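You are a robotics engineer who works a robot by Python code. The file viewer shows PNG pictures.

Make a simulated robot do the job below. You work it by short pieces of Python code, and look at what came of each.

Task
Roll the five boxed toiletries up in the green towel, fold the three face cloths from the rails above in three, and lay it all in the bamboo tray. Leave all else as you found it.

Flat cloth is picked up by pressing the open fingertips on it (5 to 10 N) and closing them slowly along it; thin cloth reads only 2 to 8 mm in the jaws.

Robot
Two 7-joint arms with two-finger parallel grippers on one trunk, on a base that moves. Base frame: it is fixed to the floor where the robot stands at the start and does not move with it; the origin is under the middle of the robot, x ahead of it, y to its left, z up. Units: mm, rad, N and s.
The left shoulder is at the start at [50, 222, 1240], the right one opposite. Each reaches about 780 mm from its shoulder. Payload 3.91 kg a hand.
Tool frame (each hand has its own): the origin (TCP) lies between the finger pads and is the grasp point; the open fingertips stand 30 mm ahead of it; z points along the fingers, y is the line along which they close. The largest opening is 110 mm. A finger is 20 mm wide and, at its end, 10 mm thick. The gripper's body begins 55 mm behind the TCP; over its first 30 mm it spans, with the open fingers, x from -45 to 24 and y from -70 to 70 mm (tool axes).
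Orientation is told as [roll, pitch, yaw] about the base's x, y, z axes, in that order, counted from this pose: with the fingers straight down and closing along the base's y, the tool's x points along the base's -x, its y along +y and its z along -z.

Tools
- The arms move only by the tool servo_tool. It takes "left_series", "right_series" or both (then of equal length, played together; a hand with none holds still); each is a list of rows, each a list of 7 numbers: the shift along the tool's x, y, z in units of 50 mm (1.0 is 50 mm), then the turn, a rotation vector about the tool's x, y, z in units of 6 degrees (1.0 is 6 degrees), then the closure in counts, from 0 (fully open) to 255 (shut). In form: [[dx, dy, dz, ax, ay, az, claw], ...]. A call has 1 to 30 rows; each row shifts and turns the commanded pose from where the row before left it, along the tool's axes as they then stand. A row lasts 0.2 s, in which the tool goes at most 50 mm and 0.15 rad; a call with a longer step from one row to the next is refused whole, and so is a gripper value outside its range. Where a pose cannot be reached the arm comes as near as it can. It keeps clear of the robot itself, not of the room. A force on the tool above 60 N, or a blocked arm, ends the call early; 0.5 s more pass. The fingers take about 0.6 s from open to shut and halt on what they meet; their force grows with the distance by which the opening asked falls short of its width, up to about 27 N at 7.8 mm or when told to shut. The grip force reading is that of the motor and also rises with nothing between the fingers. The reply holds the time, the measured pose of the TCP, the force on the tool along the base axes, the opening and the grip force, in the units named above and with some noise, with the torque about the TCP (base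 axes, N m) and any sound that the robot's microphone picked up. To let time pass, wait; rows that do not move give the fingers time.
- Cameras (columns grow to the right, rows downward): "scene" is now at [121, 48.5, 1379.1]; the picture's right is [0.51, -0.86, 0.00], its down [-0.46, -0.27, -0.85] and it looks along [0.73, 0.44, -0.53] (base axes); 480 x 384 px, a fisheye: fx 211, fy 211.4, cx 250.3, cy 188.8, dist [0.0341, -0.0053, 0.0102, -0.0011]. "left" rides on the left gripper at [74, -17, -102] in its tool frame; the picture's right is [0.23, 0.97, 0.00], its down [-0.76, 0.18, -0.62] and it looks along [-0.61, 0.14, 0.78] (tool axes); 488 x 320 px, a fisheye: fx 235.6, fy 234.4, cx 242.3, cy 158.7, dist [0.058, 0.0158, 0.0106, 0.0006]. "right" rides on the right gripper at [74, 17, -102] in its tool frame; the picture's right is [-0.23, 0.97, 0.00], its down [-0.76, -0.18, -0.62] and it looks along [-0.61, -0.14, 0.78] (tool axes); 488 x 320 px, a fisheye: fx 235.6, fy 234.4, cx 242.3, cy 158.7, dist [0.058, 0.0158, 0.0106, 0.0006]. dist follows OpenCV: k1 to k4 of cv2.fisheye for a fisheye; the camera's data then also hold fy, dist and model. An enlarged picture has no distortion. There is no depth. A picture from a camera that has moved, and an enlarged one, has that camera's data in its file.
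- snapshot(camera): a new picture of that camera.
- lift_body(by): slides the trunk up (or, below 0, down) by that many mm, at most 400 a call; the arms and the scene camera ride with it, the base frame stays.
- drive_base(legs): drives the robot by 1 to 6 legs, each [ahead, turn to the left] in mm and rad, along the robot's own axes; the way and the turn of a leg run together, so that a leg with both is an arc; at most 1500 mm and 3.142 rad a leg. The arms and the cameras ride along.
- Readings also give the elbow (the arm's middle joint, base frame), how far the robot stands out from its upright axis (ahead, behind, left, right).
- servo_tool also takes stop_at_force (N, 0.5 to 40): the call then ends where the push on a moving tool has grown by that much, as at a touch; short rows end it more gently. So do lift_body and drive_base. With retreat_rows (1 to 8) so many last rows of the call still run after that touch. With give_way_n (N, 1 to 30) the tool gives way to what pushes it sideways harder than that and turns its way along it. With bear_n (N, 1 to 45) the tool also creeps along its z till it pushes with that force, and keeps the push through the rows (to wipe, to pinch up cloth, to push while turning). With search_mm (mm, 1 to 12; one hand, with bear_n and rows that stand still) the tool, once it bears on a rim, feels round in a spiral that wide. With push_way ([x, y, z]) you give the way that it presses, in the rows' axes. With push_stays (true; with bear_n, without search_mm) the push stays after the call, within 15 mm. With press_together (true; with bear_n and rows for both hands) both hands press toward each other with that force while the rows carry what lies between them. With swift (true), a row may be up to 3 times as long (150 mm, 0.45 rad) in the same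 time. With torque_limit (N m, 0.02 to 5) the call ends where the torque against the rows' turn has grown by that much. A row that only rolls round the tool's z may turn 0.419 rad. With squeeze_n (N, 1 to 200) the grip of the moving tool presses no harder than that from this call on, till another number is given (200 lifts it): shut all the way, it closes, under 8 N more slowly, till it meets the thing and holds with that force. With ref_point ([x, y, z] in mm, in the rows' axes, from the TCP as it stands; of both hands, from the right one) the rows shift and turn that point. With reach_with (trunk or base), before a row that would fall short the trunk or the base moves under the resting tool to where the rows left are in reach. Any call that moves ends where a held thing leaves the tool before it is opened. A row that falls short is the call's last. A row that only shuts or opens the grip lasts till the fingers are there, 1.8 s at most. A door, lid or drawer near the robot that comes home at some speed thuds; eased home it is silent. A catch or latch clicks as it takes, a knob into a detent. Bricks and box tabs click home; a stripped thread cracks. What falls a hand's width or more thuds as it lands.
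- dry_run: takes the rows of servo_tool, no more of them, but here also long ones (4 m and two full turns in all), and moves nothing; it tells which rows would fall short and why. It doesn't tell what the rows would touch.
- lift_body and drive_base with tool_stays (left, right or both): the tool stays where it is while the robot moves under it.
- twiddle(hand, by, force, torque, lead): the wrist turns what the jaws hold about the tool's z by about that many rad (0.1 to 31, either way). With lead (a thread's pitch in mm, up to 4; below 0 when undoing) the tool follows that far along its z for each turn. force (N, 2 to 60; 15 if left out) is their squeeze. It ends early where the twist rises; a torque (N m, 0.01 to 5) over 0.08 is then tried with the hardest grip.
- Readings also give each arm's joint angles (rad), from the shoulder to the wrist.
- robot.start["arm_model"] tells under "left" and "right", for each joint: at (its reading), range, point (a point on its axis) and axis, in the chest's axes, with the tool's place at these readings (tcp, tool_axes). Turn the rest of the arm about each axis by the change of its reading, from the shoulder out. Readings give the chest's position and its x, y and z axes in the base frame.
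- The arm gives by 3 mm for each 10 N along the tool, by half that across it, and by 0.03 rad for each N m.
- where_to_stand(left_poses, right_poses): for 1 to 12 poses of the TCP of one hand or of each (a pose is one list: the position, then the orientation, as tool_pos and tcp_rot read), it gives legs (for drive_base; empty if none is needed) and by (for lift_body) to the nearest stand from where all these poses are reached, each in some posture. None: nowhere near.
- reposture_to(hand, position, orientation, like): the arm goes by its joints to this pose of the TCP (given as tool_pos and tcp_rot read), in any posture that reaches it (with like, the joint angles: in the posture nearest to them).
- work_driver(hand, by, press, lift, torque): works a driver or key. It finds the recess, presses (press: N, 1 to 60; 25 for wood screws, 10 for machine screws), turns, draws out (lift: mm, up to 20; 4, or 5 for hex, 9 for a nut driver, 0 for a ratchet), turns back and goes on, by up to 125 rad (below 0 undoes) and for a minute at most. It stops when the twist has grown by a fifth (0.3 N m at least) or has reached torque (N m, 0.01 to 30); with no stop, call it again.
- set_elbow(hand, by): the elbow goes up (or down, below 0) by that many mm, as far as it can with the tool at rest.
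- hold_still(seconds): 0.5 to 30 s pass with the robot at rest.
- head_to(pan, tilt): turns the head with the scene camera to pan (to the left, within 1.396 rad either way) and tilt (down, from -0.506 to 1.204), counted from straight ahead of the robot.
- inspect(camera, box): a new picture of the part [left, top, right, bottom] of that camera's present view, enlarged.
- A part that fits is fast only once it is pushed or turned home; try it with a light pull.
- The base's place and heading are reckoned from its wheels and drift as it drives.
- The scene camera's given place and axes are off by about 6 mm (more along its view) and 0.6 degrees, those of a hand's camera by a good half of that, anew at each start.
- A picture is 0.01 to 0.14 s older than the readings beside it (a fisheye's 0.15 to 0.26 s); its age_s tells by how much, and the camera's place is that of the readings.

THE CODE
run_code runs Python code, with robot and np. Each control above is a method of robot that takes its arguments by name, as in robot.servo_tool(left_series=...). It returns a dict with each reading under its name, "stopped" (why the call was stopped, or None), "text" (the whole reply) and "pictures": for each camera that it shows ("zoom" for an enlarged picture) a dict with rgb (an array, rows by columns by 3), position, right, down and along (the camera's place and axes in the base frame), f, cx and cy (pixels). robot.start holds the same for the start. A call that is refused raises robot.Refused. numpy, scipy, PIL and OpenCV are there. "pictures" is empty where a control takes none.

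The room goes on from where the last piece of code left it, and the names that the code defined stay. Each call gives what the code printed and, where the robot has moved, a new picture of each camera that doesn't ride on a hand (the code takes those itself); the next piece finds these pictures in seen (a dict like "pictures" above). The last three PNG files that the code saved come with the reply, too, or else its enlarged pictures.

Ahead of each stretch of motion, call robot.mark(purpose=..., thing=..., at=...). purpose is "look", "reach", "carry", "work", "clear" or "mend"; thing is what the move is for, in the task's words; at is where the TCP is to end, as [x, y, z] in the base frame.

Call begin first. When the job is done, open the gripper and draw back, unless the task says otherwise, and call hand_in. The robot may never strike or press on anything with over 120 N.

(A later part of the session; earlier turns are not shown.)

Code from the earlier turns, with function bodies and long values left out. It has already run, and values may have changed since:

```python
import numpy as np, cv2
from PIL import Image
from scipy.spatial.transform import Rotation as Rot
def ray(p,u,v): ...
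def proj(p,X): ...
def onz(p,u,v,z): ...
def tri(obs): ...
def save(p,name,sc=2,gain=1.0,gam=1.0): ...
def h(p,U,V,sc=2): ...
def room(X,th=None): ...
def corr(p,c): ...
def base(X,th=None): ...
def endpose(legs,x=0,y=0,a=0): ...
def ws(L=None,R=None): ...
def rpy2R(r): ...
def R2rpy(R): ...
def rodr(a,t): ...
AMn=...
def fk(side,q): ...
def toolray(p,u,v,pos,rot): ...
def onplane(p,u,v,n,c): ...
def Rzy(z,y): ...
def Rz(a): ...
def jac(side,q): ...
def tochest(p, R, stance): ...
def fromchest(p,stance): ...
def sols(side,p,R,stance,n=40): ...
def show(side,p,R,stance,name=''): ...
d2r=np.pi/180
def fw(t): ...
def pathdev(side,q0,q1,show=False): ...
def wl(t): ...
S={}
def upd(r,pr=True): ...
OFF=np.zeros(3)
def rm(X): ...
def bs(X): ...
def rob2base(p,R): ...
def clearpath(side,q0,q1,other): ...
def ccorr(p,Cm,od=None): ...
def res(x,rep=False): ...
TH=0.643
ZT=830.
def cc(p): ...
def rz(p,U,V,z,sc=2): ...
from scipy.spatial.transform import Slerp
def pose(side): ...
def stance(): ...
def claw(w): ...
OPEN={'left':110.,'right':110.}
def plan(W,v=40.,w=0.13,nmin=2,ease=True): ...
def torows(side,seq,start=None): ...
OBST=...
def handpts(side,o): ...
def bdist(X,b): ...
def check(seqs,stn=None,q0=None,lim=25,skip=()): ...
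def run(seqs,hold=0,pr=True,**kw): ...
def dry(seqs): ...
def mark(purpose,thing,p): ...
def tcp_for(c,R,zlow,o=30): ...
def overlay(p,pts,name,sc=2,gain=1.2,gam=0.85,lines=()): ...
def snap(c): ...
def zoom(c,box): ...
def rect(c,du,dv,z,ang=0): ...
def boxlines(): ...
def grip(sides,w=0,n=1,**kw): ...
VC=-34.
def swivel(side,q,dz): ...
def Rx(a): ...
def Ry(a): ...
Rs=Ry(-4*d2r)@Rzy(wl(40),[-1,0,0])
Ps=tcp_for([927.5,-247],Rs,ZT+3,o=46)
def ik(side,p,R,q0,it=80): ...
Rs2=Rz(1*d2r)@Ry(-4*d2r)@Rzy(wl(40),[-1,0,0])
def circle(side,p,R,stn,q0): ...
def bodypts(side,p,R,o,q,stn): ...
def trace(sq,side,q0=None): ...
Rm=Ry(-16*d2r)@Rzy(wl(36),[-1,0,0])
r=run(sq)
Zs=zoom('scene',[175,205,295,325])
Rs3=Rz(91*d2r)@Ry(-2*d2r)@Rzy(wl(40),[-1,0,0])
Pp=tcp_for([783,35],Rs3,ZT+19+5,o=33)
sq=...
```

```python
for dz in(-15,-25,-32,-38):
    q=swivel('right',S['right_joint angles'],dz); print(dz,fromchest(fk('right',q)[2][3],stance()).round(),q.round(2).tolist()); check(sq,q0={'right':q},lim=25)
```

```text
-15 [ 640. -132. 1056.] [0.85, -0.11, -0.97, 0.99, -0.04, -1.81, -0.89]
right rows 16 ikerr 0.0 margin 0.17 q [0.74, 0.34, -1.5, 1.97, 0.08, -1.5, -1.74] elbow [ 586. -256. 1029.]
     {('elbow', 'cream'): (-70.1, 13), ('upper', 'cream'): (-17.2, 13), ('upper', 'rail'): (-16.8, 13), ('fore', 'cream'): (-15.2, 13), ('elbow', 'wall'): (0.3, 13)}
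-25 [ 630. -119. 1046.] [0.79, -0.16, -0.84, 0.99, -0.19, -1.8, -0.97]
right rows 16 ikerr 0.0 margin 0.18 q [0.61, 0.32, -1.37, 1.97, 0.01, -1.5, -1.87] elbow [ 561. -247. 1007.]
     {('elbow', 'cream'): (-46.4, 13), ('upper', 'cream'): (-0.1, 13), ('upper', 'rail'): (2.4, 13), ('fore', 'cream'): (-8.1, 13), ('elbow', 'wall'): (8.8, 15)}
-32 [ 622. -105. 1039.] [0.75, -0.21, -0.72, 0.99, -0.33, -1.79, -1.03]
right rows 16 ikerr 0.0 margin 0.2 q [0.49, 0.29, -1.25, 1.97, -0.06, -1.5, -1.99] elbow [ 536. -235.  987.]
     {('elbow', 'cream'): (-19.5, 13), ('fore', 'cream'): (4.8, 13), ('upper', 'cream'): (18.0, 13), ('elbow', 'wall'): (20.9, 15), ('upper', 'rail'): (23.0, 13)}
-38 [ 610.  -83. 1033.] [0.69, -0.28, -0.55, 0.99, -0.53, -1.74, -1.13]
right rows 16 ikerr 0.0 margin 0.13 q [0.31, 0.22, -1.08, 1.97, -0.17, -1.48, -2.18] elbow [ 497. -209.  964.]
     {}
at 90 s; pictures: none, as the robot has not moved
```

```python
def check(seqs,stn=None,q0=None,lim=25,skip=(),pr=True):
    global OK
    stn=stn or stance(); res_={}; OK=True
    for side,seq in seqs.items():
        q=np.array(S[side+'_joint angles']) if q0 is None else q0[side]; worst={}; em=0; mg=9; lo,hi=AMn[side]['rng'].T; jm=None
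        for i,(p,R,o) in enumerate(seq):
            q,e=ik(side,*tochest(p,R,stn),q); em=max(em,e); m_=np.minimum(q-lo,hi-q)
            if m_.min()<mg: mg=m_.min(); jm=int(m_.argmin())+1
            for n,X,r_ in bodypts(side,p,R,o,q,stn):
                for k,b in OBST.items():
                    if k in skip: continue
                    d=bdist(X,b)-r_
                    if d<lim and d<worst.get((n,k),(99,))[0]: worst[(n,k)]=(round(float(d),1),i)
        bad=[k for k,v in worst.items() if v[0]<0 and not (k[0]=='tip' and k[1]=='table')]
        if bad or em>2e-3 or mg<0.105: OK=False
        if pr: print(side,'rows',len(seq),'ikerr',round(em,4),'margin',round(mg,2),'J',jm,'q',q.round(2).tolist(),'elbow',fromchest(fk(side,q)[2][3],stn).round()); print('    ',worst)
        res_[side]=q
    return res_
mark('carry','soap box',Pp)
r=upd(robot.set_elbow(hand='right',by=-42),False); print(r['stopped'],rm(S['right_elbow']),S['right_joint angles'])
sq=plan({'right':[([850,-15,918],Rz(45*d2r)@Ry(-8*d2r)@Rzy(wl(38),[-1,0,0]),0),(Pp+[0,0,28],Rs3,0),(Pp+[0,0,10],Rs3,0)]},v=[40,40,12]); check(sq,lim=25)
if OK:
    r=run(sq)
    RB=snap('right'); _=overlay(RB,[],'RB.png',lines=[rect((765,VC+4),21,170,ZT+19,1),rect((783,35),63,33,ZT+19+15+11,1)])
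    Zs=zoom('scene',[175,205,295,325]); _=overlay(Zs,[],'Zs.png',gain=1.5,lines=[rect((783,35),63,33,ZT+19+15+11,1)])
```

```text
None [ 615.2  -96.1 1035. ] [0.716, -0.241, -0.635, 0.993, -0.433, -1.772, -1.086]
right rows 16 ikerr 0.0 margin 0.18 J 2 q [0.4, 0.26, -1.17, 1.97, -0.11, -1.5, -2.08] elbow [ 517. -224.  974.]
     {('elbow', 'cream'): (4.3, 13), ('fore', 'cream'): (19.5, 13)}
t=94.8 stopped=None base=[266.1, 296.6, 0.492] chest z=1240.4
left: p=[820.7 262.  995.3] z=[0.54, -0.46, -0.7] y=[0.84, 0.28, 0.46] F=[-0.8  1.3 -1.3] open=109.9 gf=0.0 elbow=[ 543.  575. 1177.]
     q=[0.13, 1.38, -0.51, 2.3, 0.87, -0.68, -0.28]
right: p=[767.1  33.9 892.9] z=[0.64, 0.04, -0.77] y=[0.02, -1.0, -0.03] F=[ 0.2 -0.  -0.6] open=33.2 gf=15.2 elbow=[ 519. -225.  976.]
     q=[0.41, 0.26, -1.18, 1.96, -0.11, -1.49, -2.08]
  | right joints allow a turn about the tool's z of: [1.047, -2.443] | stops so far: 1
   err {'right': [0.2, -0.1, -1.4]}
at 95 s; pictures: scene, RB.png, Zs.png
```

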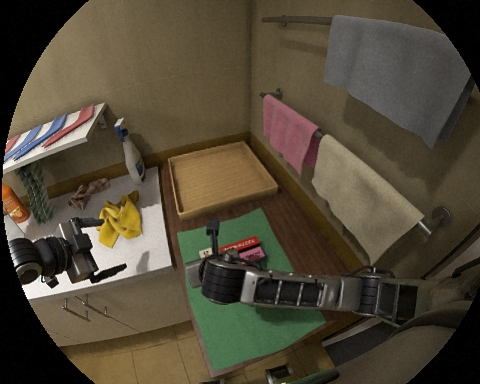

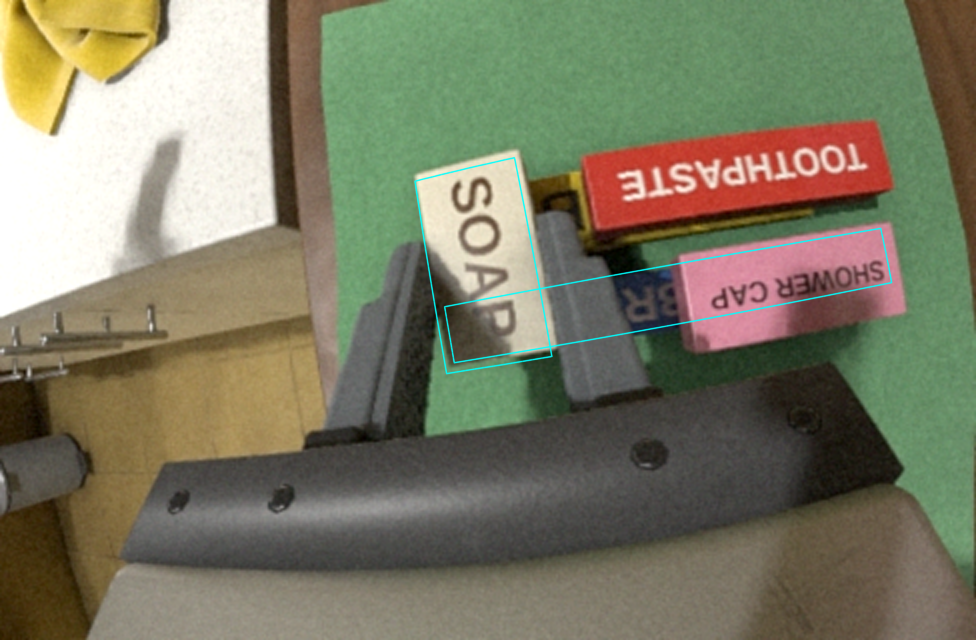

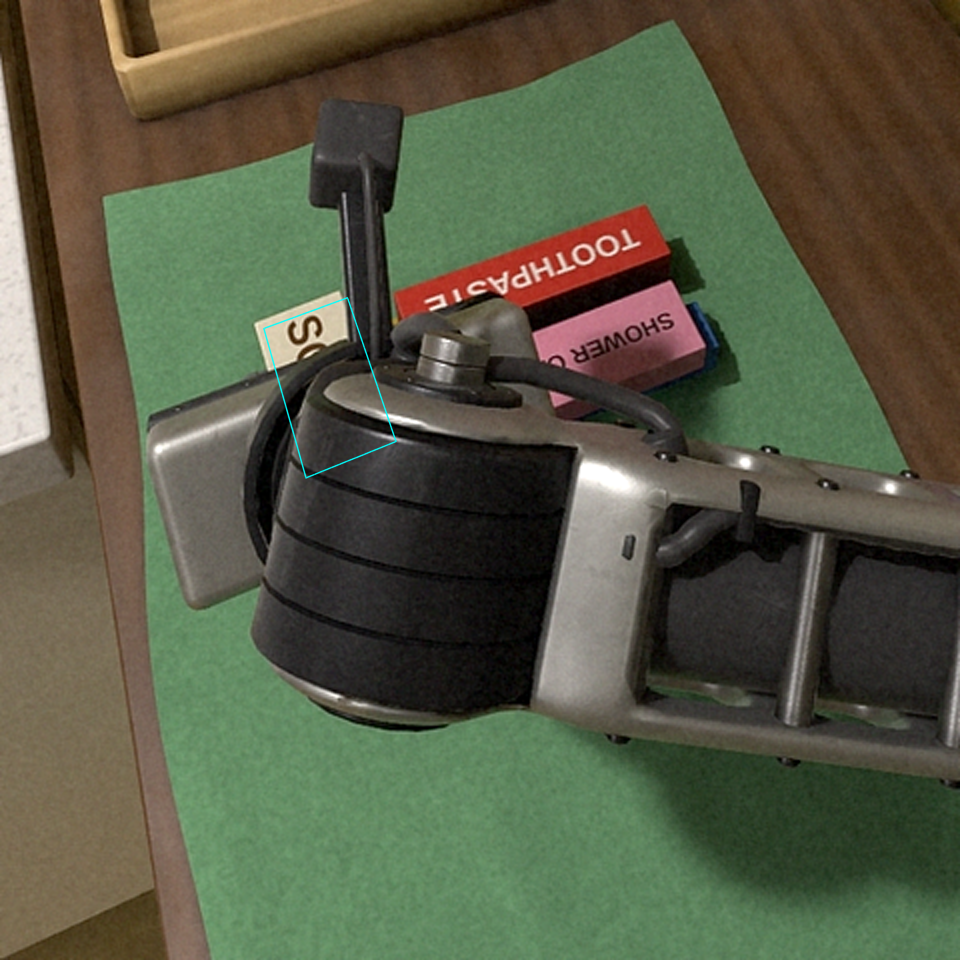

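```python
sq=plan({'right':[(Pp+[0,0,0],Rs3,0)]},v=7); r=run(sq,pr=False); print(pose('right')[0],S['right_wrist_force'],r['stopped'])
r=grip(['right'],40); print(S['right_opening'])
def topview(p,u0,u1,v0,v1,z,mm=0.5,gain=1.5,grid=50,name=None):
    U,V=np.meshgrid(np.arange(u1,u0,-mm),np.arange(v1,v0,-mm),indexing='ij')
    X=np.stack([U,V,np.full_like(U,z,dtype=float)],-1).reshape(-1,3)-OFF; X=X@Rz(TH).T
    uv=proj(cc(p),X).reshape(U.shape+(2,)).astype(np.float32)
    im=cv2.remap(p['rgb'],uv[...,0],uv[...,1],cv2.INTER_CUBIC); raw=im.copy()
    im=(np.clip(im/255.*gain,0,1)**0.85*255).astype(np.uint8)
    if grid:
        ov=im.copy()
        for u in np.arange(np.ceil(u0/grid)*grid,u1,grid):
            y=int(round((u1-u)/mm)); cv2.line(ov,(0,y),(im.shape[1],y),(255,255,255),1); cv2.putText(im,str(int(u)),(2,y-2),0,.45,(255,255,0),1); cv2.putText(ov,str(int(u)),(2,y-2),0,.45,(255,255,0),1)
        for v in np.arange(np.ceil(v0/grid)*grid,v1,grid):
            x=int(round((v1-v)/mm)); cv2.line(ov,(x,0),(x,im.shape[0]),(255,255,255),1); cv2.putText(im,str(int(v)),(x+2,12),0,.45,(255,255,0),1); cv2.putText(ov,str(int(v)),(x+2,12),0,.45,(255,255,0),1)
        im=cv2.addWeighted(im,.72,ov,.28,0)
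    if name: Image.fromarray(im).save(name)
    return raw,U,V
def green(raw): 
    f=raw.astype(float); return (f[...,1]>f[...,0]*1.2)&(f[...,1]>f[...,2]*1.1)
raw,U,V=topview(Zs,860,980,-200,130,833,name='tv.png'); g=green(cv2.GaussianBlur(raw,(5,5),0))
for v in(90,70,50,30,-35,-100,-120,-140,-160):
    j=np.argmin(abs(V[0]-v)); print(v,U[g[:,j],j].max())
RdL=Rzy([0,0,-1],[1,0,0]); RdR=Rzy([0,0,-1],[-1,0,0])
```

```text
[767.2  34.  884.5] [-0.1, -0.1, -0.8] None
40.2
90 930.0
70 927.5
50 925.0
30 924.5
-35 923.0
-100 921.0
-120 923.5
-140 925.5
-160 930.5
at 96 s; pictures: scene, tv.png
```

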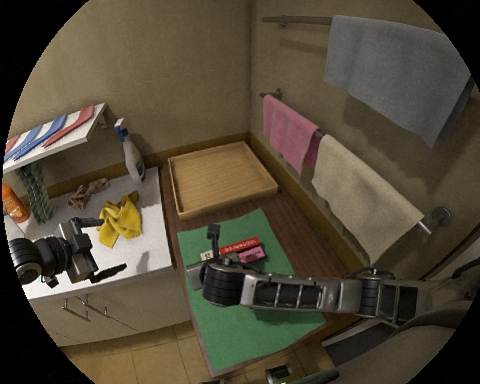

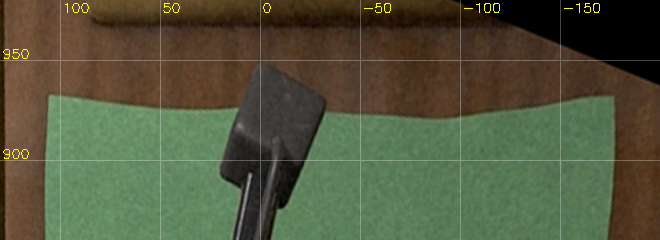

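```python
PL=np.array([903,50,870.]); PR=np.array([902,-120,870.])
pl,Rl=pose('left')
sq=plan({'right':[(Pp+[-6,0,28],Rs3,40),([840,-50,925],Rz(45*d2r)@Rzy([0.15,-0.2,-1],[-1,0,0]),36),(PR+[0,0,22],RdR,34),(PR,RdR,34)],
         'left':[(pl+[3,-4,-4],Rl,105),([865,185,945],Slerp([0,1],Rot.from_matrix([Rl,RdL]))(0.55).as_matrix(),70),(PL+[0,4,22],RdL,34),(PL,RdL,34)]},v=[18,40,40,14])
check(sq); dry(sq); print(OK)
```

```text
right rows 18 ikerr 0.0 margin 0.13 J 6 q [0.72, -0.05, -0.31, 1.04, 0.17, -1.74, -1.43] elbow [ 617. -158. 1030.]
     {('fore', 'cream'): (17.9, 1), ('elbow', 'cream'): (3.9, 1), ('upper', 'cream'): (22.5, 13), ('cam', 'pink'): (24.4, 14), ('tip', 'table'): (10.0, 17)}
left rows 18 ikerr 0.0001 margin 0.22 J 4 q [0.94, 0.12, -1.07, 1.06, 0.84, -1.57, -0.64] elbow [ 719.  272. 1074.]
     {('tip', 'table'): (10.0, 17)}
dry: every row is in reach
True
at 96 s; pictures: scene
```

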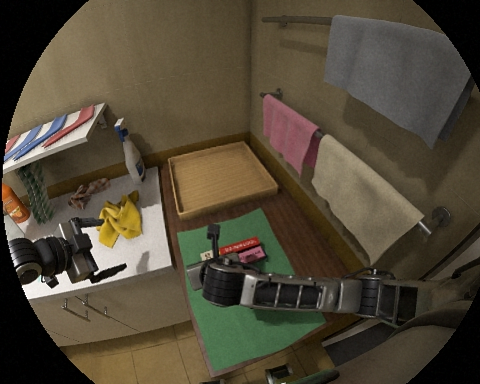

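```python
sq=plan({'right':[(Pp+[-2,0,24],Rs3,40),([845,-45,908],Ry(-24*d2r)@Rz(48*d2r)@RdR,36),(PR+[0,4,16],Ry(-4*d2r)@RdR,34),(PR,RdR,34)],
         'left':[(pl+[3,-4,-4],Rl,105),([865,185,945],Slerp([0,1],Rot.from_matrix([Rl,RdL]))(0.55).as_matrix(),70),(PL+[0,4,18],RdL,34),(PL,RdL,34)]},v=[18,40,40,14])
check(sq)
def hands(name='hands.png',lines=(),pts=()):
    global LB,RB
    LB=snap('left'); RB=snap('right')
    Image.fromarray(np.vstack([overlay(LB,pts,None,lines=lines),overlay(RB,pts,None,lines=lines)])).save(name)
if OK:
    mark('reach','green towel',PR); r=run(sq); hands(lines=[[[924,100,833],[924,-170,833]]])
    Zs=zoom('scene',[160,170,310,320]); _=overlay(Zs,[],'Zs.png',gain=1.5)
```

```text
right rows 18 ikerr 0.0 margin 0.25 J 6 q [0.73, -0.03, -0.34, 1.04, 0.2, -1.74, -1.41] elbow [ 618. -163. 1031.]
     {('fore', 'cream'): (17.8, 1), ('elbow', 'cream'): (-1.4, 8), ('upper', 'cream'): (22.3, 13), ('tip', 'table'): (10.0, 17)}
left rows 18 ikerr 0.0001 margin 0.22 J 4 q [0.94, 0.12, -1.07, 1.06, 0.84, -1.57, -0.64] elbow [ 719.  272. 1073.]
     {('tip', 'yellow'): (23.2, 9), ('tip', 'table'): (10.0, 17)}
at 96 s; pictures: none, as the robot has not moved
```

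```python
sq=plan({'right':[(Pp+[-2,0,24],Rs3,40),([858,-30,908],Ry(-21*d2r)@Rz(48*d2r)@RdR,36),(PR+[0,4,16],Ry(-4*d2r)@RdR,34),(PR,RdR,34)],
         'left':[(pl+[3,-4,-4],Rl,105),([865,200,945],Slerp([0,1],Rot.from_matrix([Rl,RdL]))(0.55).as_matrix(),70),(PL+[0,4,18],RdL,34),(PL,RdL,34)]},v=[18,40,40,14])
check(sq)
if OK:
    mark('reach','green towel',PR); r=run(sq); hands(lines=[[[924,100,833],[924,-170,833]]])
    Zs=zoom('scene',[160,170,310,320]); _=overlay(Zs,[],'Zs.png',gain=1.5)
```

```text
right rows 18 ikerr 0.0 margin 0.25 J 6 q [0.73, -0.04, -0.33, 1.04, 0.19, -1.74, -1.41] elbow [ 618. -161. 1031.]
     {('fore', 'cream'): (17.8, 1), ('elbow', 'cream'): (2.7, 1), ('upper', 'cream'): (23.8, 16), ('tip', 'table'): (10.0, 17)}
left rows 18 ikerr 0.0001 margin 0.22 J 4 q [0.94, 0.12, -1.07, 1.06, 0.84, -1.57, -0.64] elbow [ 719.  272. 1074.]
     {('tip', 'yellow'): (19.0, 10), ('tip', 'table'): (10.0, 17)}
t=100.4 stopped=None base=[266.1, 296.6, 0.492] chest z=1240.8
left: p=[902.8  50.1 870. ] z=[0.0, -0.0, -1.0] y=[1.0, -0.0, 0.0] F=[ 0.5  1.6 -0.1] open=34.3 gf=0.1 elbow=[ 719.  273. 1073.]
     q=[0.94, 0.12, -1.07, 1.07, 0.84, -1.57, -0.64]
right: p=[ 900.7 -120.   871.2] z=[0.01, 0.0, -1.0] y=[-1.0, 0.01, -0.0] F=[-1.  -1.6  0. ] open=34.3 gf=0.1 elbow=[ 616. -164. 1030.]
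     q=[0.72, -0.03, -0.35, 1.05, 0.21, -1.74, -1.4]
  | left joints allow a turn about the tool's z of: [2.443, -4.189] | right joints allow a turn about the tool's z of: [2.618, -1.92] | stops so far: 1
   err {'right': [-1.3, -0.0, 1.2], 'left': [-0.2, 0.1, 0.0]}
at 100 s; pictures: scene, hands.png, Zs.png
```

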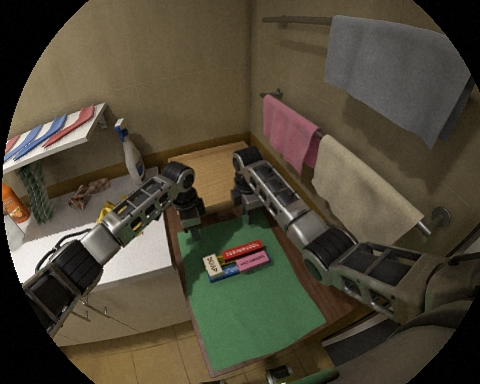

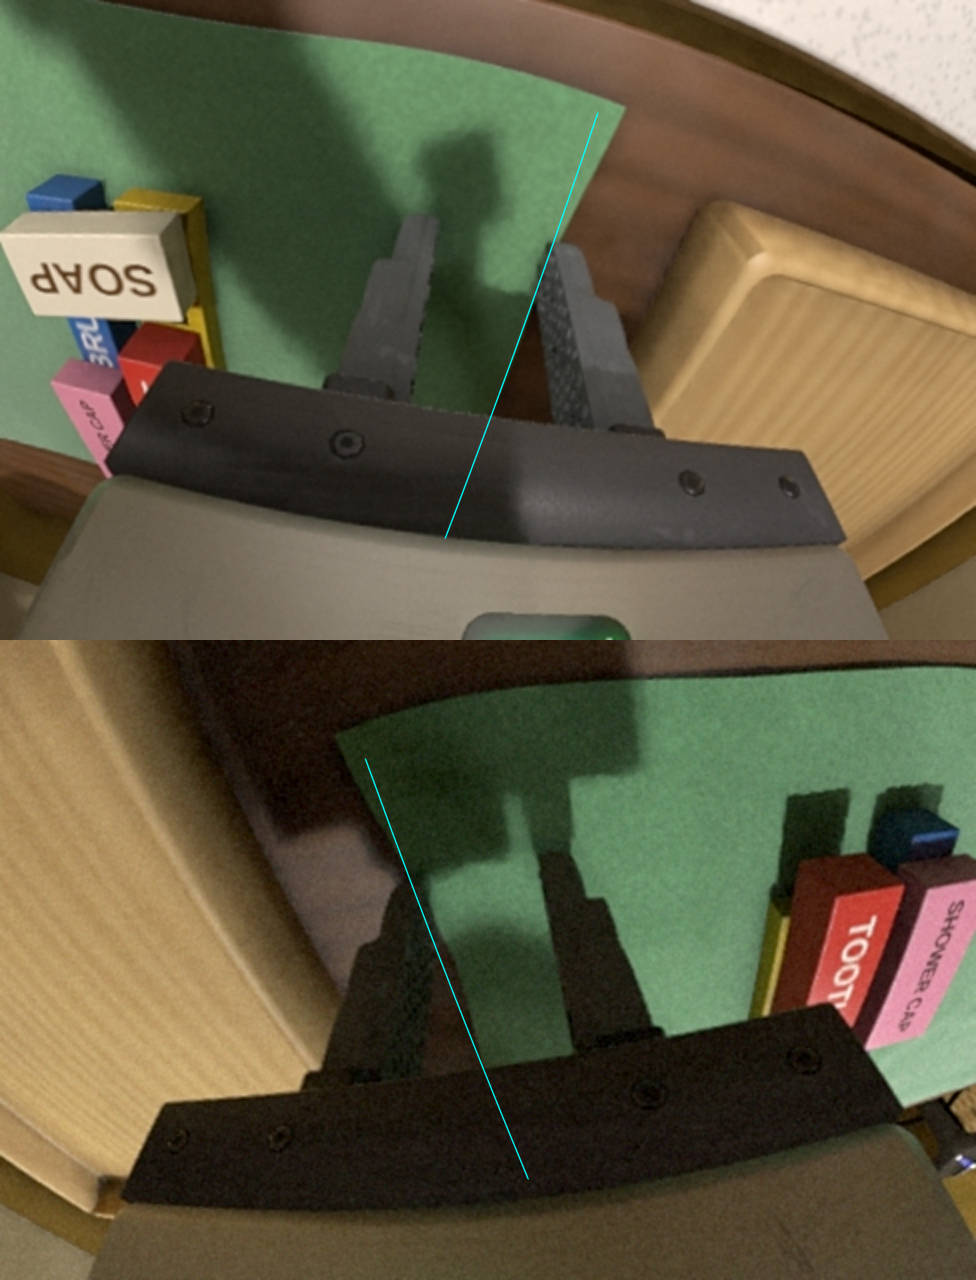

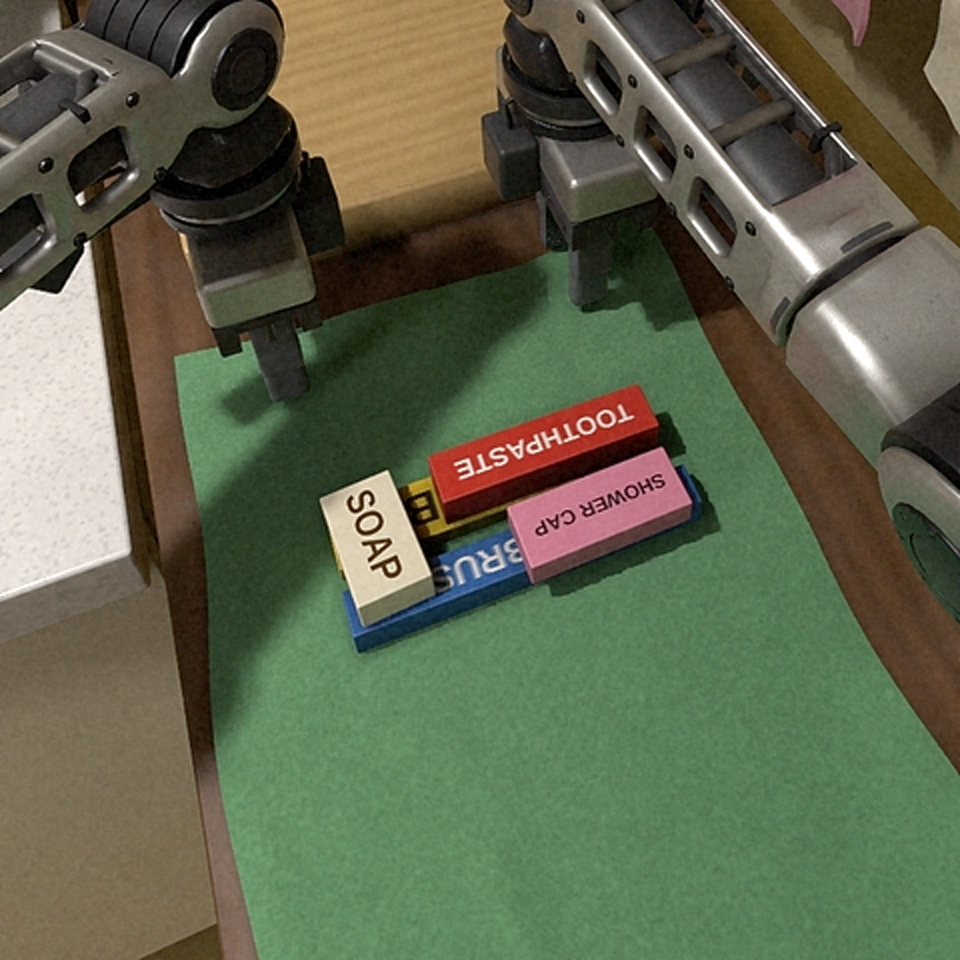

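```python
mark('work','green towel',[900,-120,862])
sq=plan({'left':[([901,50,865],RdL,34)],'right':[([899,-120,865],RdR,34)]},v=5); r=run(sq,pr=False); print(pose('left')[0],pose('right')[0],S['left_wrist_force'],S['right_wrist_force'])
def pinch(sides,w0,n=7,F=7,pre=4,**kw):
    ws_=[w0]*pre+list(np.linspace(w0,0,n+1)[1:])+[0,0]
    r=robot.servo_tool(**{s_+'_series':[[0,0,0,0,0,0,claw(w)] for w in ws_] for s_ in sides},bear_n=F,**kw)
    for s_ in sides: OPEN[s_]=0
    return upd(r)
r=pinch(['left','right'],34,squeeze_n=200)
hands(); Zs=zoom('scene',[160,170,310,320]); _=overlay(Zs,[],'Zs.png',gain=1.5)
```

```text
[901.8  50.4 864.9] [ 898.9 -120.3  864.2] [-0.9, 0.4, 0.1] [1.6, -0.2, 0.7]
t=109.2 stopped=None base=[266.1, 296.6, 0.492] chest z=1240.9
left: p=[901.3  49.6 861.3] z=[0.01, -0.0, -1.0] y=[1.0, 0.0, 0.0] F=[-1.1  1.1  6.7] open=5.1 gf=5.0 elbow=[ 717.  271. 1070.]
     q=[0.93, 0.12, -1.07, 1.04, 0.83, -1.54, -0.64]
right: p=[ 899.6 -120.   863. ] z=[-0.0, 0.0, -1.0] y=[-1.0, -0.0, 0.0] F=[-1.3  1.5  8.5] open=5.7 gf=4.0 elbow=[ 616. -163. 1031.]
     q=[0.73, -0.03, -0.36, 1.01, 0.22, -1.71, -1.41]
  | left joints allow a turn about the tool's z of: [2.443, -4.189] | right joints allow a turn about the tool's z of: [2.793, -1.92] | stops so far: 1
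at 109 s; pictures: scene, hands.png, Zs.png
```

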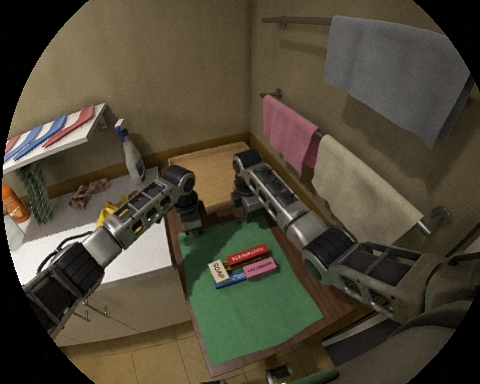

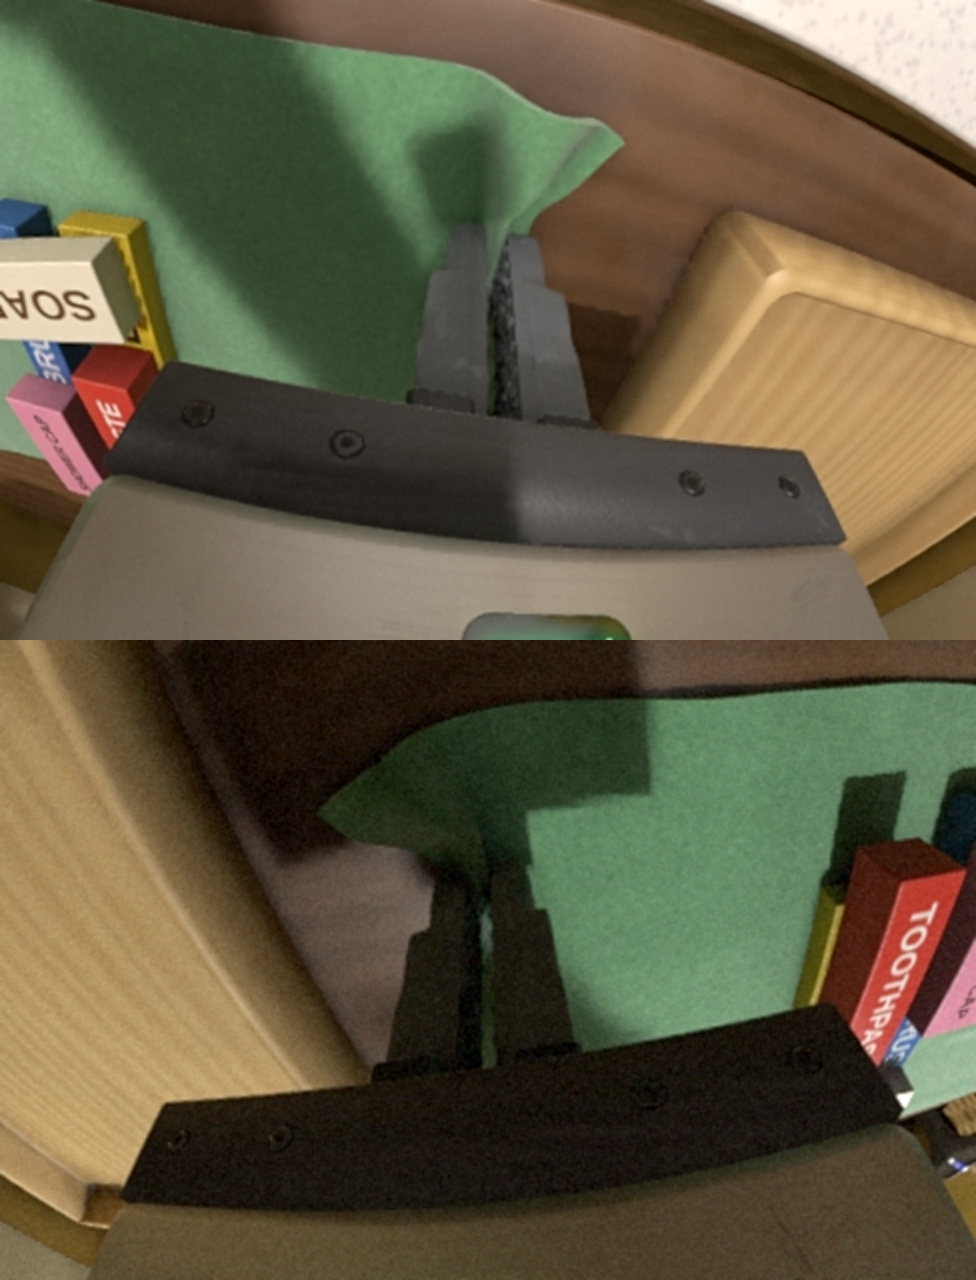

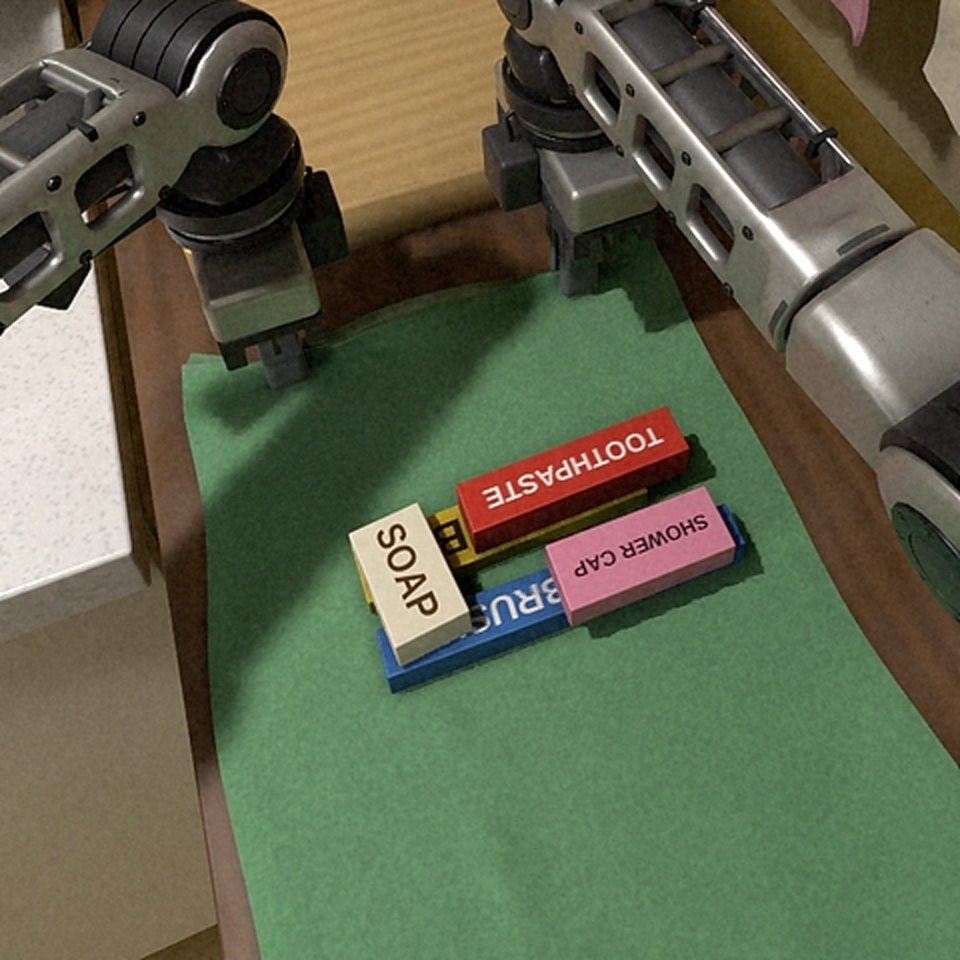

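```python
for n,H,c in(('brush',19,[(377,634),(391,679),(744,541),(730,505)]),('paste',33,[(457,487),(473,537),(689,447),(668,407)]),('cap',33,[(546,541),(568,609),(736,543),(708,487)]),('soap',33,[(349,532),(398,653),(469,622),(420,503)])):
    print(n,[rz(Zs,*x,ZT+H).round(1).tolist() for x in c])
SB=snap('scene'); _=topview(SB,500,980,-240,150,833,name='tv.png')
```

```text
brush [[736.8, 41.9, 849.0], [716.1, 41.3, 849.0], [712.6, -127.8, 849.0], [731.0, -130.2, 849.0]]
paste [[782.4, -10.7, 863.0], [756.1, -9.8, 863.0], [759.3, -121.3, 863.0], [783.3, -121.6, 863.0]]
cap [[741.5, -39.9, 863.0], [709.1, -37.5, 863.0], [707.5, -119.4, 863.0], [737.0, -120.2, 863.0]]
soap [[780.0, 41.8, 863.0], [719.5, 35.8, 863.0], [720.3, 4.0, 863.0], [781.3, 7.8, 863.0]]
at 109 s; pictures: tv.png
```

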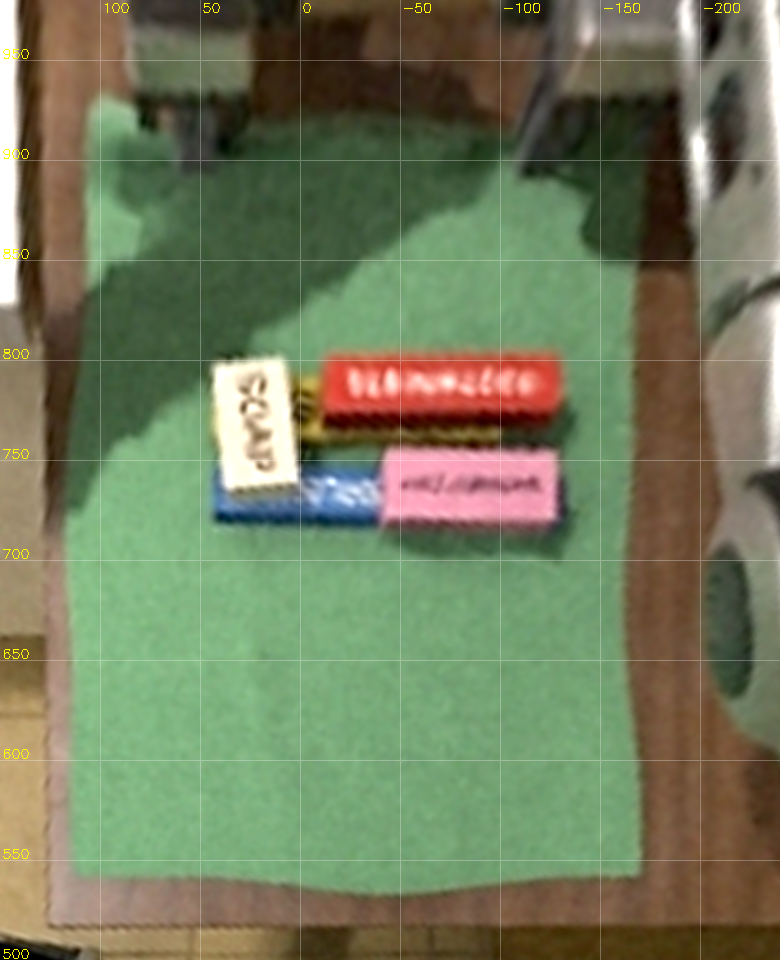

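```python
def bodycheck(seqs,q0=None,stn=None):
    stn=stn or stance()
    for side,seq in seqs.items():
        q=np.array(S[side+'_joint angles']) if q0 is None else q0[side]; w={}
        for i,(p,R,o) in enumerate(seq):
            q,e=ik(side,*tochest(p,R,stn),q)
            for n,X,r_ in bodypts(side,p,R,o,q,stn):
                if n=='upper': continue
                Xc=tochest(X,np.eye(3),stn)[0]; d=bdist(Xc,([-110,-140,-520],[110,140,60]))-r_
                if d<40 and d<w.get(n,(99,))[0]: w[n]=(round(float(d)),i)
        print('  torso',side,w)
def both(tips,vL,vR,o=0):
    W={'left':[],'right':[]}
    for t in tips:
        u,z,tl=t[:3]; oo=t[3] if len(t)>3 else o
        for s_,v,R0_ in(('left',vL,RdL),('right',vR,RdR)):
            R=Ry(-tl*d2r)@R0_; W[s_].append((np.array([u,v,z])-30*R[:,2],R,oo))
    return W
sq=plan(both([(895,850,2),(868,895,8),(820,922,16),(765,926,24),(715,905,31),(694,870,35)],48,-122),v=[22,34,40,40,34,24]); check(sq); bodycheck(sq); dry(sq); print(OK)
```

```text
left rows 11 ikerr 0.0 margin 0.1 J 6 q [0.92, 0.21, -1.83, 2.1, 0.29, -1.89, 0.46] elbow [ 707.  301. 1058.]
     {('tip', 'table'): (9.1, 0)}
right rows 11 ikerr 0.0001 margin 0.09 J 4 q [-0.24, 0.55, -0.54, 2.39, -0.02, -1.37, -0.94] elbow [ 339. -285.  985.]
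     {('tip', 'table'): (10.0, 0), ('elbow', 'cream'): (-24.3, 3), ('upper', 'cream'): (13.4, 3), ('fore', 'cream'): (-28.8, 4), ('cam', 'cream'): (18.0, 3), ('cam', 'pink'): (18.0, 2), ('upper', 'rail'): (22.3, 3), ('elbow', 'wall'): (7.1, 5)}
  torso left {'wrist': (26, 10)}
  torso right {}
dry: every row is in reach
False
at 109 s; pictures: scene
```

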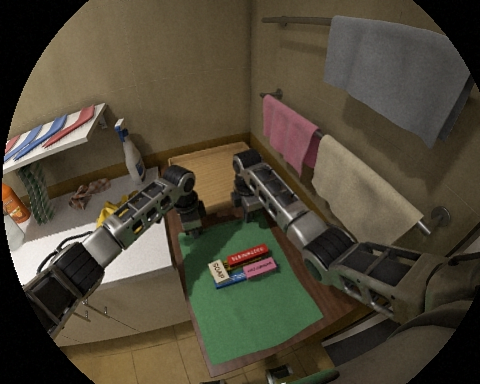

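```python
sq=plan(both([(895,850,1),(878,890,4),(858,914,8)],44,-126),v=[22,34,34])
for dz in(0,-6,-10):
    q0={'left':np.array(S['left_joint angles']),'right':swivel('right',S['right_joint angles'],dz)}; print(dz,q0['right'].round(2).tolist())
    q=check(sq,q0=q0)
    s0=stance(); D=120; stn=(s0[0]-D*np.cos(s0[2]),s0[1]-D*np.sin(s0[2]),s0[2],s0[3])
    W=both([(740,914,8),(715,900,22),(692,870,35)],48,-122); sq2={k:v for k,v in W.items()}
    check(sq2,q0=q,stn=stn); bodycheck(sq2,q0=q,stn=stn)
```

```text
0 [0.73, -0.03, -0.36, 1.01, 0.22, -1.71, -1.41]
left rows 5 ikerr 0.0001 margin 0.23 J 6 q [0.93, 0.22, -1.07, 1.54, 0.78, -1.77, -0.38] elbow [ 717.  304. 1072.]
     {('tip', 'table'): (8.6, 0)}
right rows 5 ikerr 0.0001 margin 0.1 J 6 q [0.65, 0.23, -0.54, 1.6, 0.48, -1.91, -1.15] elbow [ 584. -232. 1018.]
     {('tip', 'table'): (9.4, 0), ('elbow', 'cream'): (-52.6, 4), ('upper', 'cream'): (-4.8, 4), ('cam', 'pink'): (14.0, 2), ('fore', 'cream'): (-26.7, 4), ('cam', 'cream'): (14.1, 4), ('upper', 'rail'): (1.2, 4), ('elbow', 'wall'): (24.1, 4)}
left rows 3 ikerr 0.0001 margin 0.24 J 6 q [0.77, 0.26, -1.42, 1.83, 0.19, -1.69, -0.02] elbow [ 565.  336. 1033.]
     {}
right rows 3 ikerr 0.0 margin 0.11 J 6 q [0.15, 0.46, -0.54, 2.05, 0.19, -1.37, -1.04] elbow [ 323. -259.  975.]
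     {('cam', 'cream'): (18.0, 0), ('fore', 'cream'): (8.5, 0)}
  torso left {}
  torso right {}
-6 [0.71, -0.1, -0.23, 1.01, 0.08, -1.72, -1.48]
left rows 5 ikerr 0.0001 margin 0.23 J 6 q [0.93, 0.22, -1.07, 1.54, 0.78, -1.77, -0.38] elbow [ 717.  304. 1072.]
     {('tip', 'table'): (8.6, 0)}
right rows 5 ikerr 0.0001 margin 0.1 J 6 q [0.65, 0.23, -0.54, 1.6, 0.48, -1.91, -1.15] elbow [ 584. -232. 1018.]
     {('tip', 'table'): (9.4, 0), ('cam', 'pink'): (14.0, 2), ('fore', 'cream'): (-26.7, 4), ('elbow', 'cream'): (-52.6, 4), ('upper', 'cream'): (-4.8, 4), ('cam', 'cream'): (14.1, 4), ('upper', 'rail'): (1.2, 4), ('elbow', 'wall'): (24.1, 4)}
left rows 3 ikerr 0.0001 margin 0.24 J 6 q [0.77, 0.26, -1.42, 1.83, 0.19, -1.69, -0.02] elbow [ 565.  336. 1033.]
     {}
right rows 3 ikerr 0.0 margin 0.11 J 6 q [0.15, 0.46, -0.54, 2.05, 0.19, -1.37, -1.04] elbow [ 323. -259.  975.]
     {('cam', 'cream'): (18.0, 0), ('fore', 'cream'): (8.5, 0)}
  torso left {}
  torso right {}
-10 [0.71, -0.1, -0.23, 1.01, 0.08, -1.72, -1.48]
left rows 5 ikerr 0.0001 margin 0.23 J 6 q [0.93, 0.22, -1.07, 1.54, 0.78, -1.77, -0.38] elbow [ 717.  304. 1072.]
     {('tip', 'table'): (8.6, 0)}
right rows 5 ikerr 0.0001 margin 0.1 J 6 q [0.65, 0.23, -0.54, 1.6, 0.48, -1.91, -1.15] elbow [ 584. -232. 1018.]
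     {('tip', 'table'): (9.4, 0), ('cam', 'pink'): (14.0, 2), ('fore', 'cream'): (-26.7, 4), ('elbow', 'cream'): (-52.6, 4), ('upper', 'cream'): (-4.8, 4), ('cam', 'cream'): (14.1, 4), ('upper', 'rail'): (1.2, 4), ('elbow', 'wall'): (24.1, 4)}
left rows 3 ikerr 0.0001 margin 0.24 J 6 q [0.77, 0.26, -1.42, 1.83, 0.19, -1.69, -0.02] elbow [ 565.  336. 1033.]
     {}
right rows 3 ikerr 0.0 margin 0.11 J 6 q [0.15, 0.46, -0.54, 2.05, 0.19, -1.37, -1.04] elbow [ 323. -259.  975.]
     {('cam', 'cream'): (18.0, 0), ('fore', 'cream'): (8.5, 0)}
  torso left {}
  torso right {}
at 109 s; pictures: none, as the robot has not moved
```

```python
for tips in ([(896,848,7),(882,884,20),(865,906,30)],[(897,846,9),(886,878,24),(872,898,36)]):
  sq=plan(both(tips,44,-124),v=[22,34,34])
  for dz in(0,-6):
    q0={'left':np.array(S['left_joint angles']),'right':swivel('right',S['right_joint angles'],dz)}; print(tips,dz)
    q=check(sq,q0=q0)
    s0=stance(); D=120; stn=(s0[0]-D*np.cos(s0[2]),s0[1]-D*np.sin(s0[2]),s0[2],s0[3])
    sq2=both([(745,905,32),(715,898,36),(692,870,40)],48,-122)
    check({'right':sq2['right']},q0=q,stn=stn)
```

```text
[(896, 848, 7), (882, 884, 20), (865, 906, 30)] 0
left rows 6 ikerr 0.0001 margin 0.34 J 6 q [0.86, 0.29, -1.25, 1.76, 0.39, -1.67, -0.2] elbow [ 703.  325. 1056.]
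     {('tip', 'table'): (7.7, 0)}
right rows 6 ikerr 0.0001 margin 0.29 J 6 q [0.31, 0.13, -0.36, 1.87, 0.12, -1.61, -1.32] elbow [ 508. -195.  965.]
     {('tip', 'table'): (8.5, 0), ('fore', 'cream'): (10.6, 5), ('elbow', 'cream'): (5.0, 2), ('upper', 'cream'): (22.2, 0), ('cam', 'pink'): (22.0, 2), ('cam', 'cream'): (16.6, 5)}
right rows 3 ikerr 0.0 margin 0.44 J 4 q [-0.03, 0.25, -0.33, 2.07, 0.05, -1.28, -1.29] elbow [ 286. -196.  950.]
     {('cam', 'cream'): (19.4, 0)}
[(896, 848, 7), (882, 884, 20), (865, 906, 30)] -6
left rows 6 ikerr 0.0001 margin 0.34 J 6 q [0.86, 0.29, -1.25, 1.76, 0.39, -1.67, -0.2] elbow [ 703.  325. 1056.]
     {('tip', 'table'): (7.7, 0)}
right rows 6 ikerr 0.0001 margin 0.28 J 6 q [0.28, 0.01, -0.26, 1.87, 0.02, -1.61, -1.45] elbow [ 503. -160.  960.]
     {('tip', 'table'): (8.5, 0), ('cam', 'pink'): (22.0, 2), ('cam', 'cream'): (16.6, 5)}
right rows 3 ikerr 0.0 margin 0.44 J 6 q [-0.07, 0.11, -0.23, 2.07, 0.01, -1.28, -1.45] elbow [ 280. -155.  944.]
     {('cam', 'cream'): (19.4, 0)}
[(897, 846, 9), (886, 878, 24), (872, 898, 36)] 0
left rows 7 ikerr 0.0001 margin 0.39 J 6 q [0.84, 0.3, -1.3, 1.76, 0.26, -1.62, -0.16] elbow [ 698.  328. 1051.]
     {('tip', 'table'): (5.2, 0)}
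right rows 7 ikerr 0.0001 margin 0.3 J 6 q [0.25, 0.15, -0.37, 1.88, 0.08, -1.45, -1.31] elbow [ 489. -197.  959.]
     {('tip', 'table'): (6.2, 0), ('elbow', 'cream'): (5.9, 2), ('upper', 'cream'): (22.4, 0), ('fore', 'cream'): (13.2, 4), ('cam', 'cream'): (22.9, 5)}
right rows 3 ikerr 0.0 margin 0.44 J 4 q [-0.03, 0.25, -0.33, 2.07, 0.05, -1.28, -1.29] elbow [ 286. -196.  950.]
     {('cam', 'cream'): (19.4, 0)}
[(897, 846, 9), (886, 878, 24), (872, 898, 36)] -6
left rows 7 ikerr 0.0001 margin 0.39 J 6 q [0.84, 0.3, -1.3, 1.76, 0.26, -1.62, -0.16] elbow [ 698.  328. 1051.]
     {('tip', 'table'): (5.2, 0)}
right rows 7 ikerr 0.0001 margin 0.28 J 6 q [0.21, 0.03, -0.27, 1.88, 0.0, -1.45, -1.44] elbow [ 484. -161.  954.]
     {('tip', 'table'): (6.2, 0), ('cam', 'cream'): (22.9, 5)}
right rows 3 ikerr 0.0 margin 0.44 J 6 q [-0.07, 0.11, -0.23, 2.07, 0.01, -1.28, -1.45] elbow [ 280. -155.  944.]
     {('cam', 'cream'): (19.4, 0)}
at 109 s; pictures: none, as the robot has not moved
```

```python
mark('work','green towel',[675,-122,893])
r=upd(robot.set_elbow(hand='right',by=-6),False)
sq=plan(both([(896,848,7),(882,884,20),(865,906,30)],44,-124),v=[22,34,34]); check(sq,pr=False)
if OK:
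    r=run(sq,pr=False); print(S['time'],r['stopped'],S['left_opening'],S['right_opening'],S['left_gripper_force'],S['right_gripper_force'])
    Z_a=zoom('scene',[160,190,310,340]); _=overlay(Z_a,[],'Za.png',gain=1.5)
    if not r['stopped'] and min(S['left_opening'],S['right_opening'])>1.5:
        r=upd(robot.drive_base(legs=[[-120,0]]))
        hands(); Zs=zoom('scene',[160,160,310,310]); _=overlay(Zs,[],'Zs.png',gain=1.5)
else: print('not OK')
```

```text
111.5 None 4.3 3.2 3.3 27.3
t=113.2 stopped=None base=[160.5, 241.5, 0.488] chest z=1240.1
left: p=[733.7  63.2 928.3] z=[0.5, 0.0, -0.87] y=[0.87, 0.0, 0.5] F=[ 0.8 -1.9 -1.4] open=4.3 gf=2.9 elbow=[ 587.  343. 1053.]
     q=[0.85, 0.29, -1.24, 1.76, 0.39, -1.67, -0.2]
right: p=[ 733.1 -104.9  927.9] z=[0.5, -0.0, -0.87] y=[-0.87, -0.0, -0.5] F=[-0.   1.8 -1.5] open=3.2 gf=27.3 elbow=[ 388. -162.  961.]
     q=[0.29, 0.08, -0.32, 1.87, 0.07, -1.61, -1.37]
  | stops so far: 1
at 113 s; pictures: scene, Za.png, hands.png, Zs.png
```

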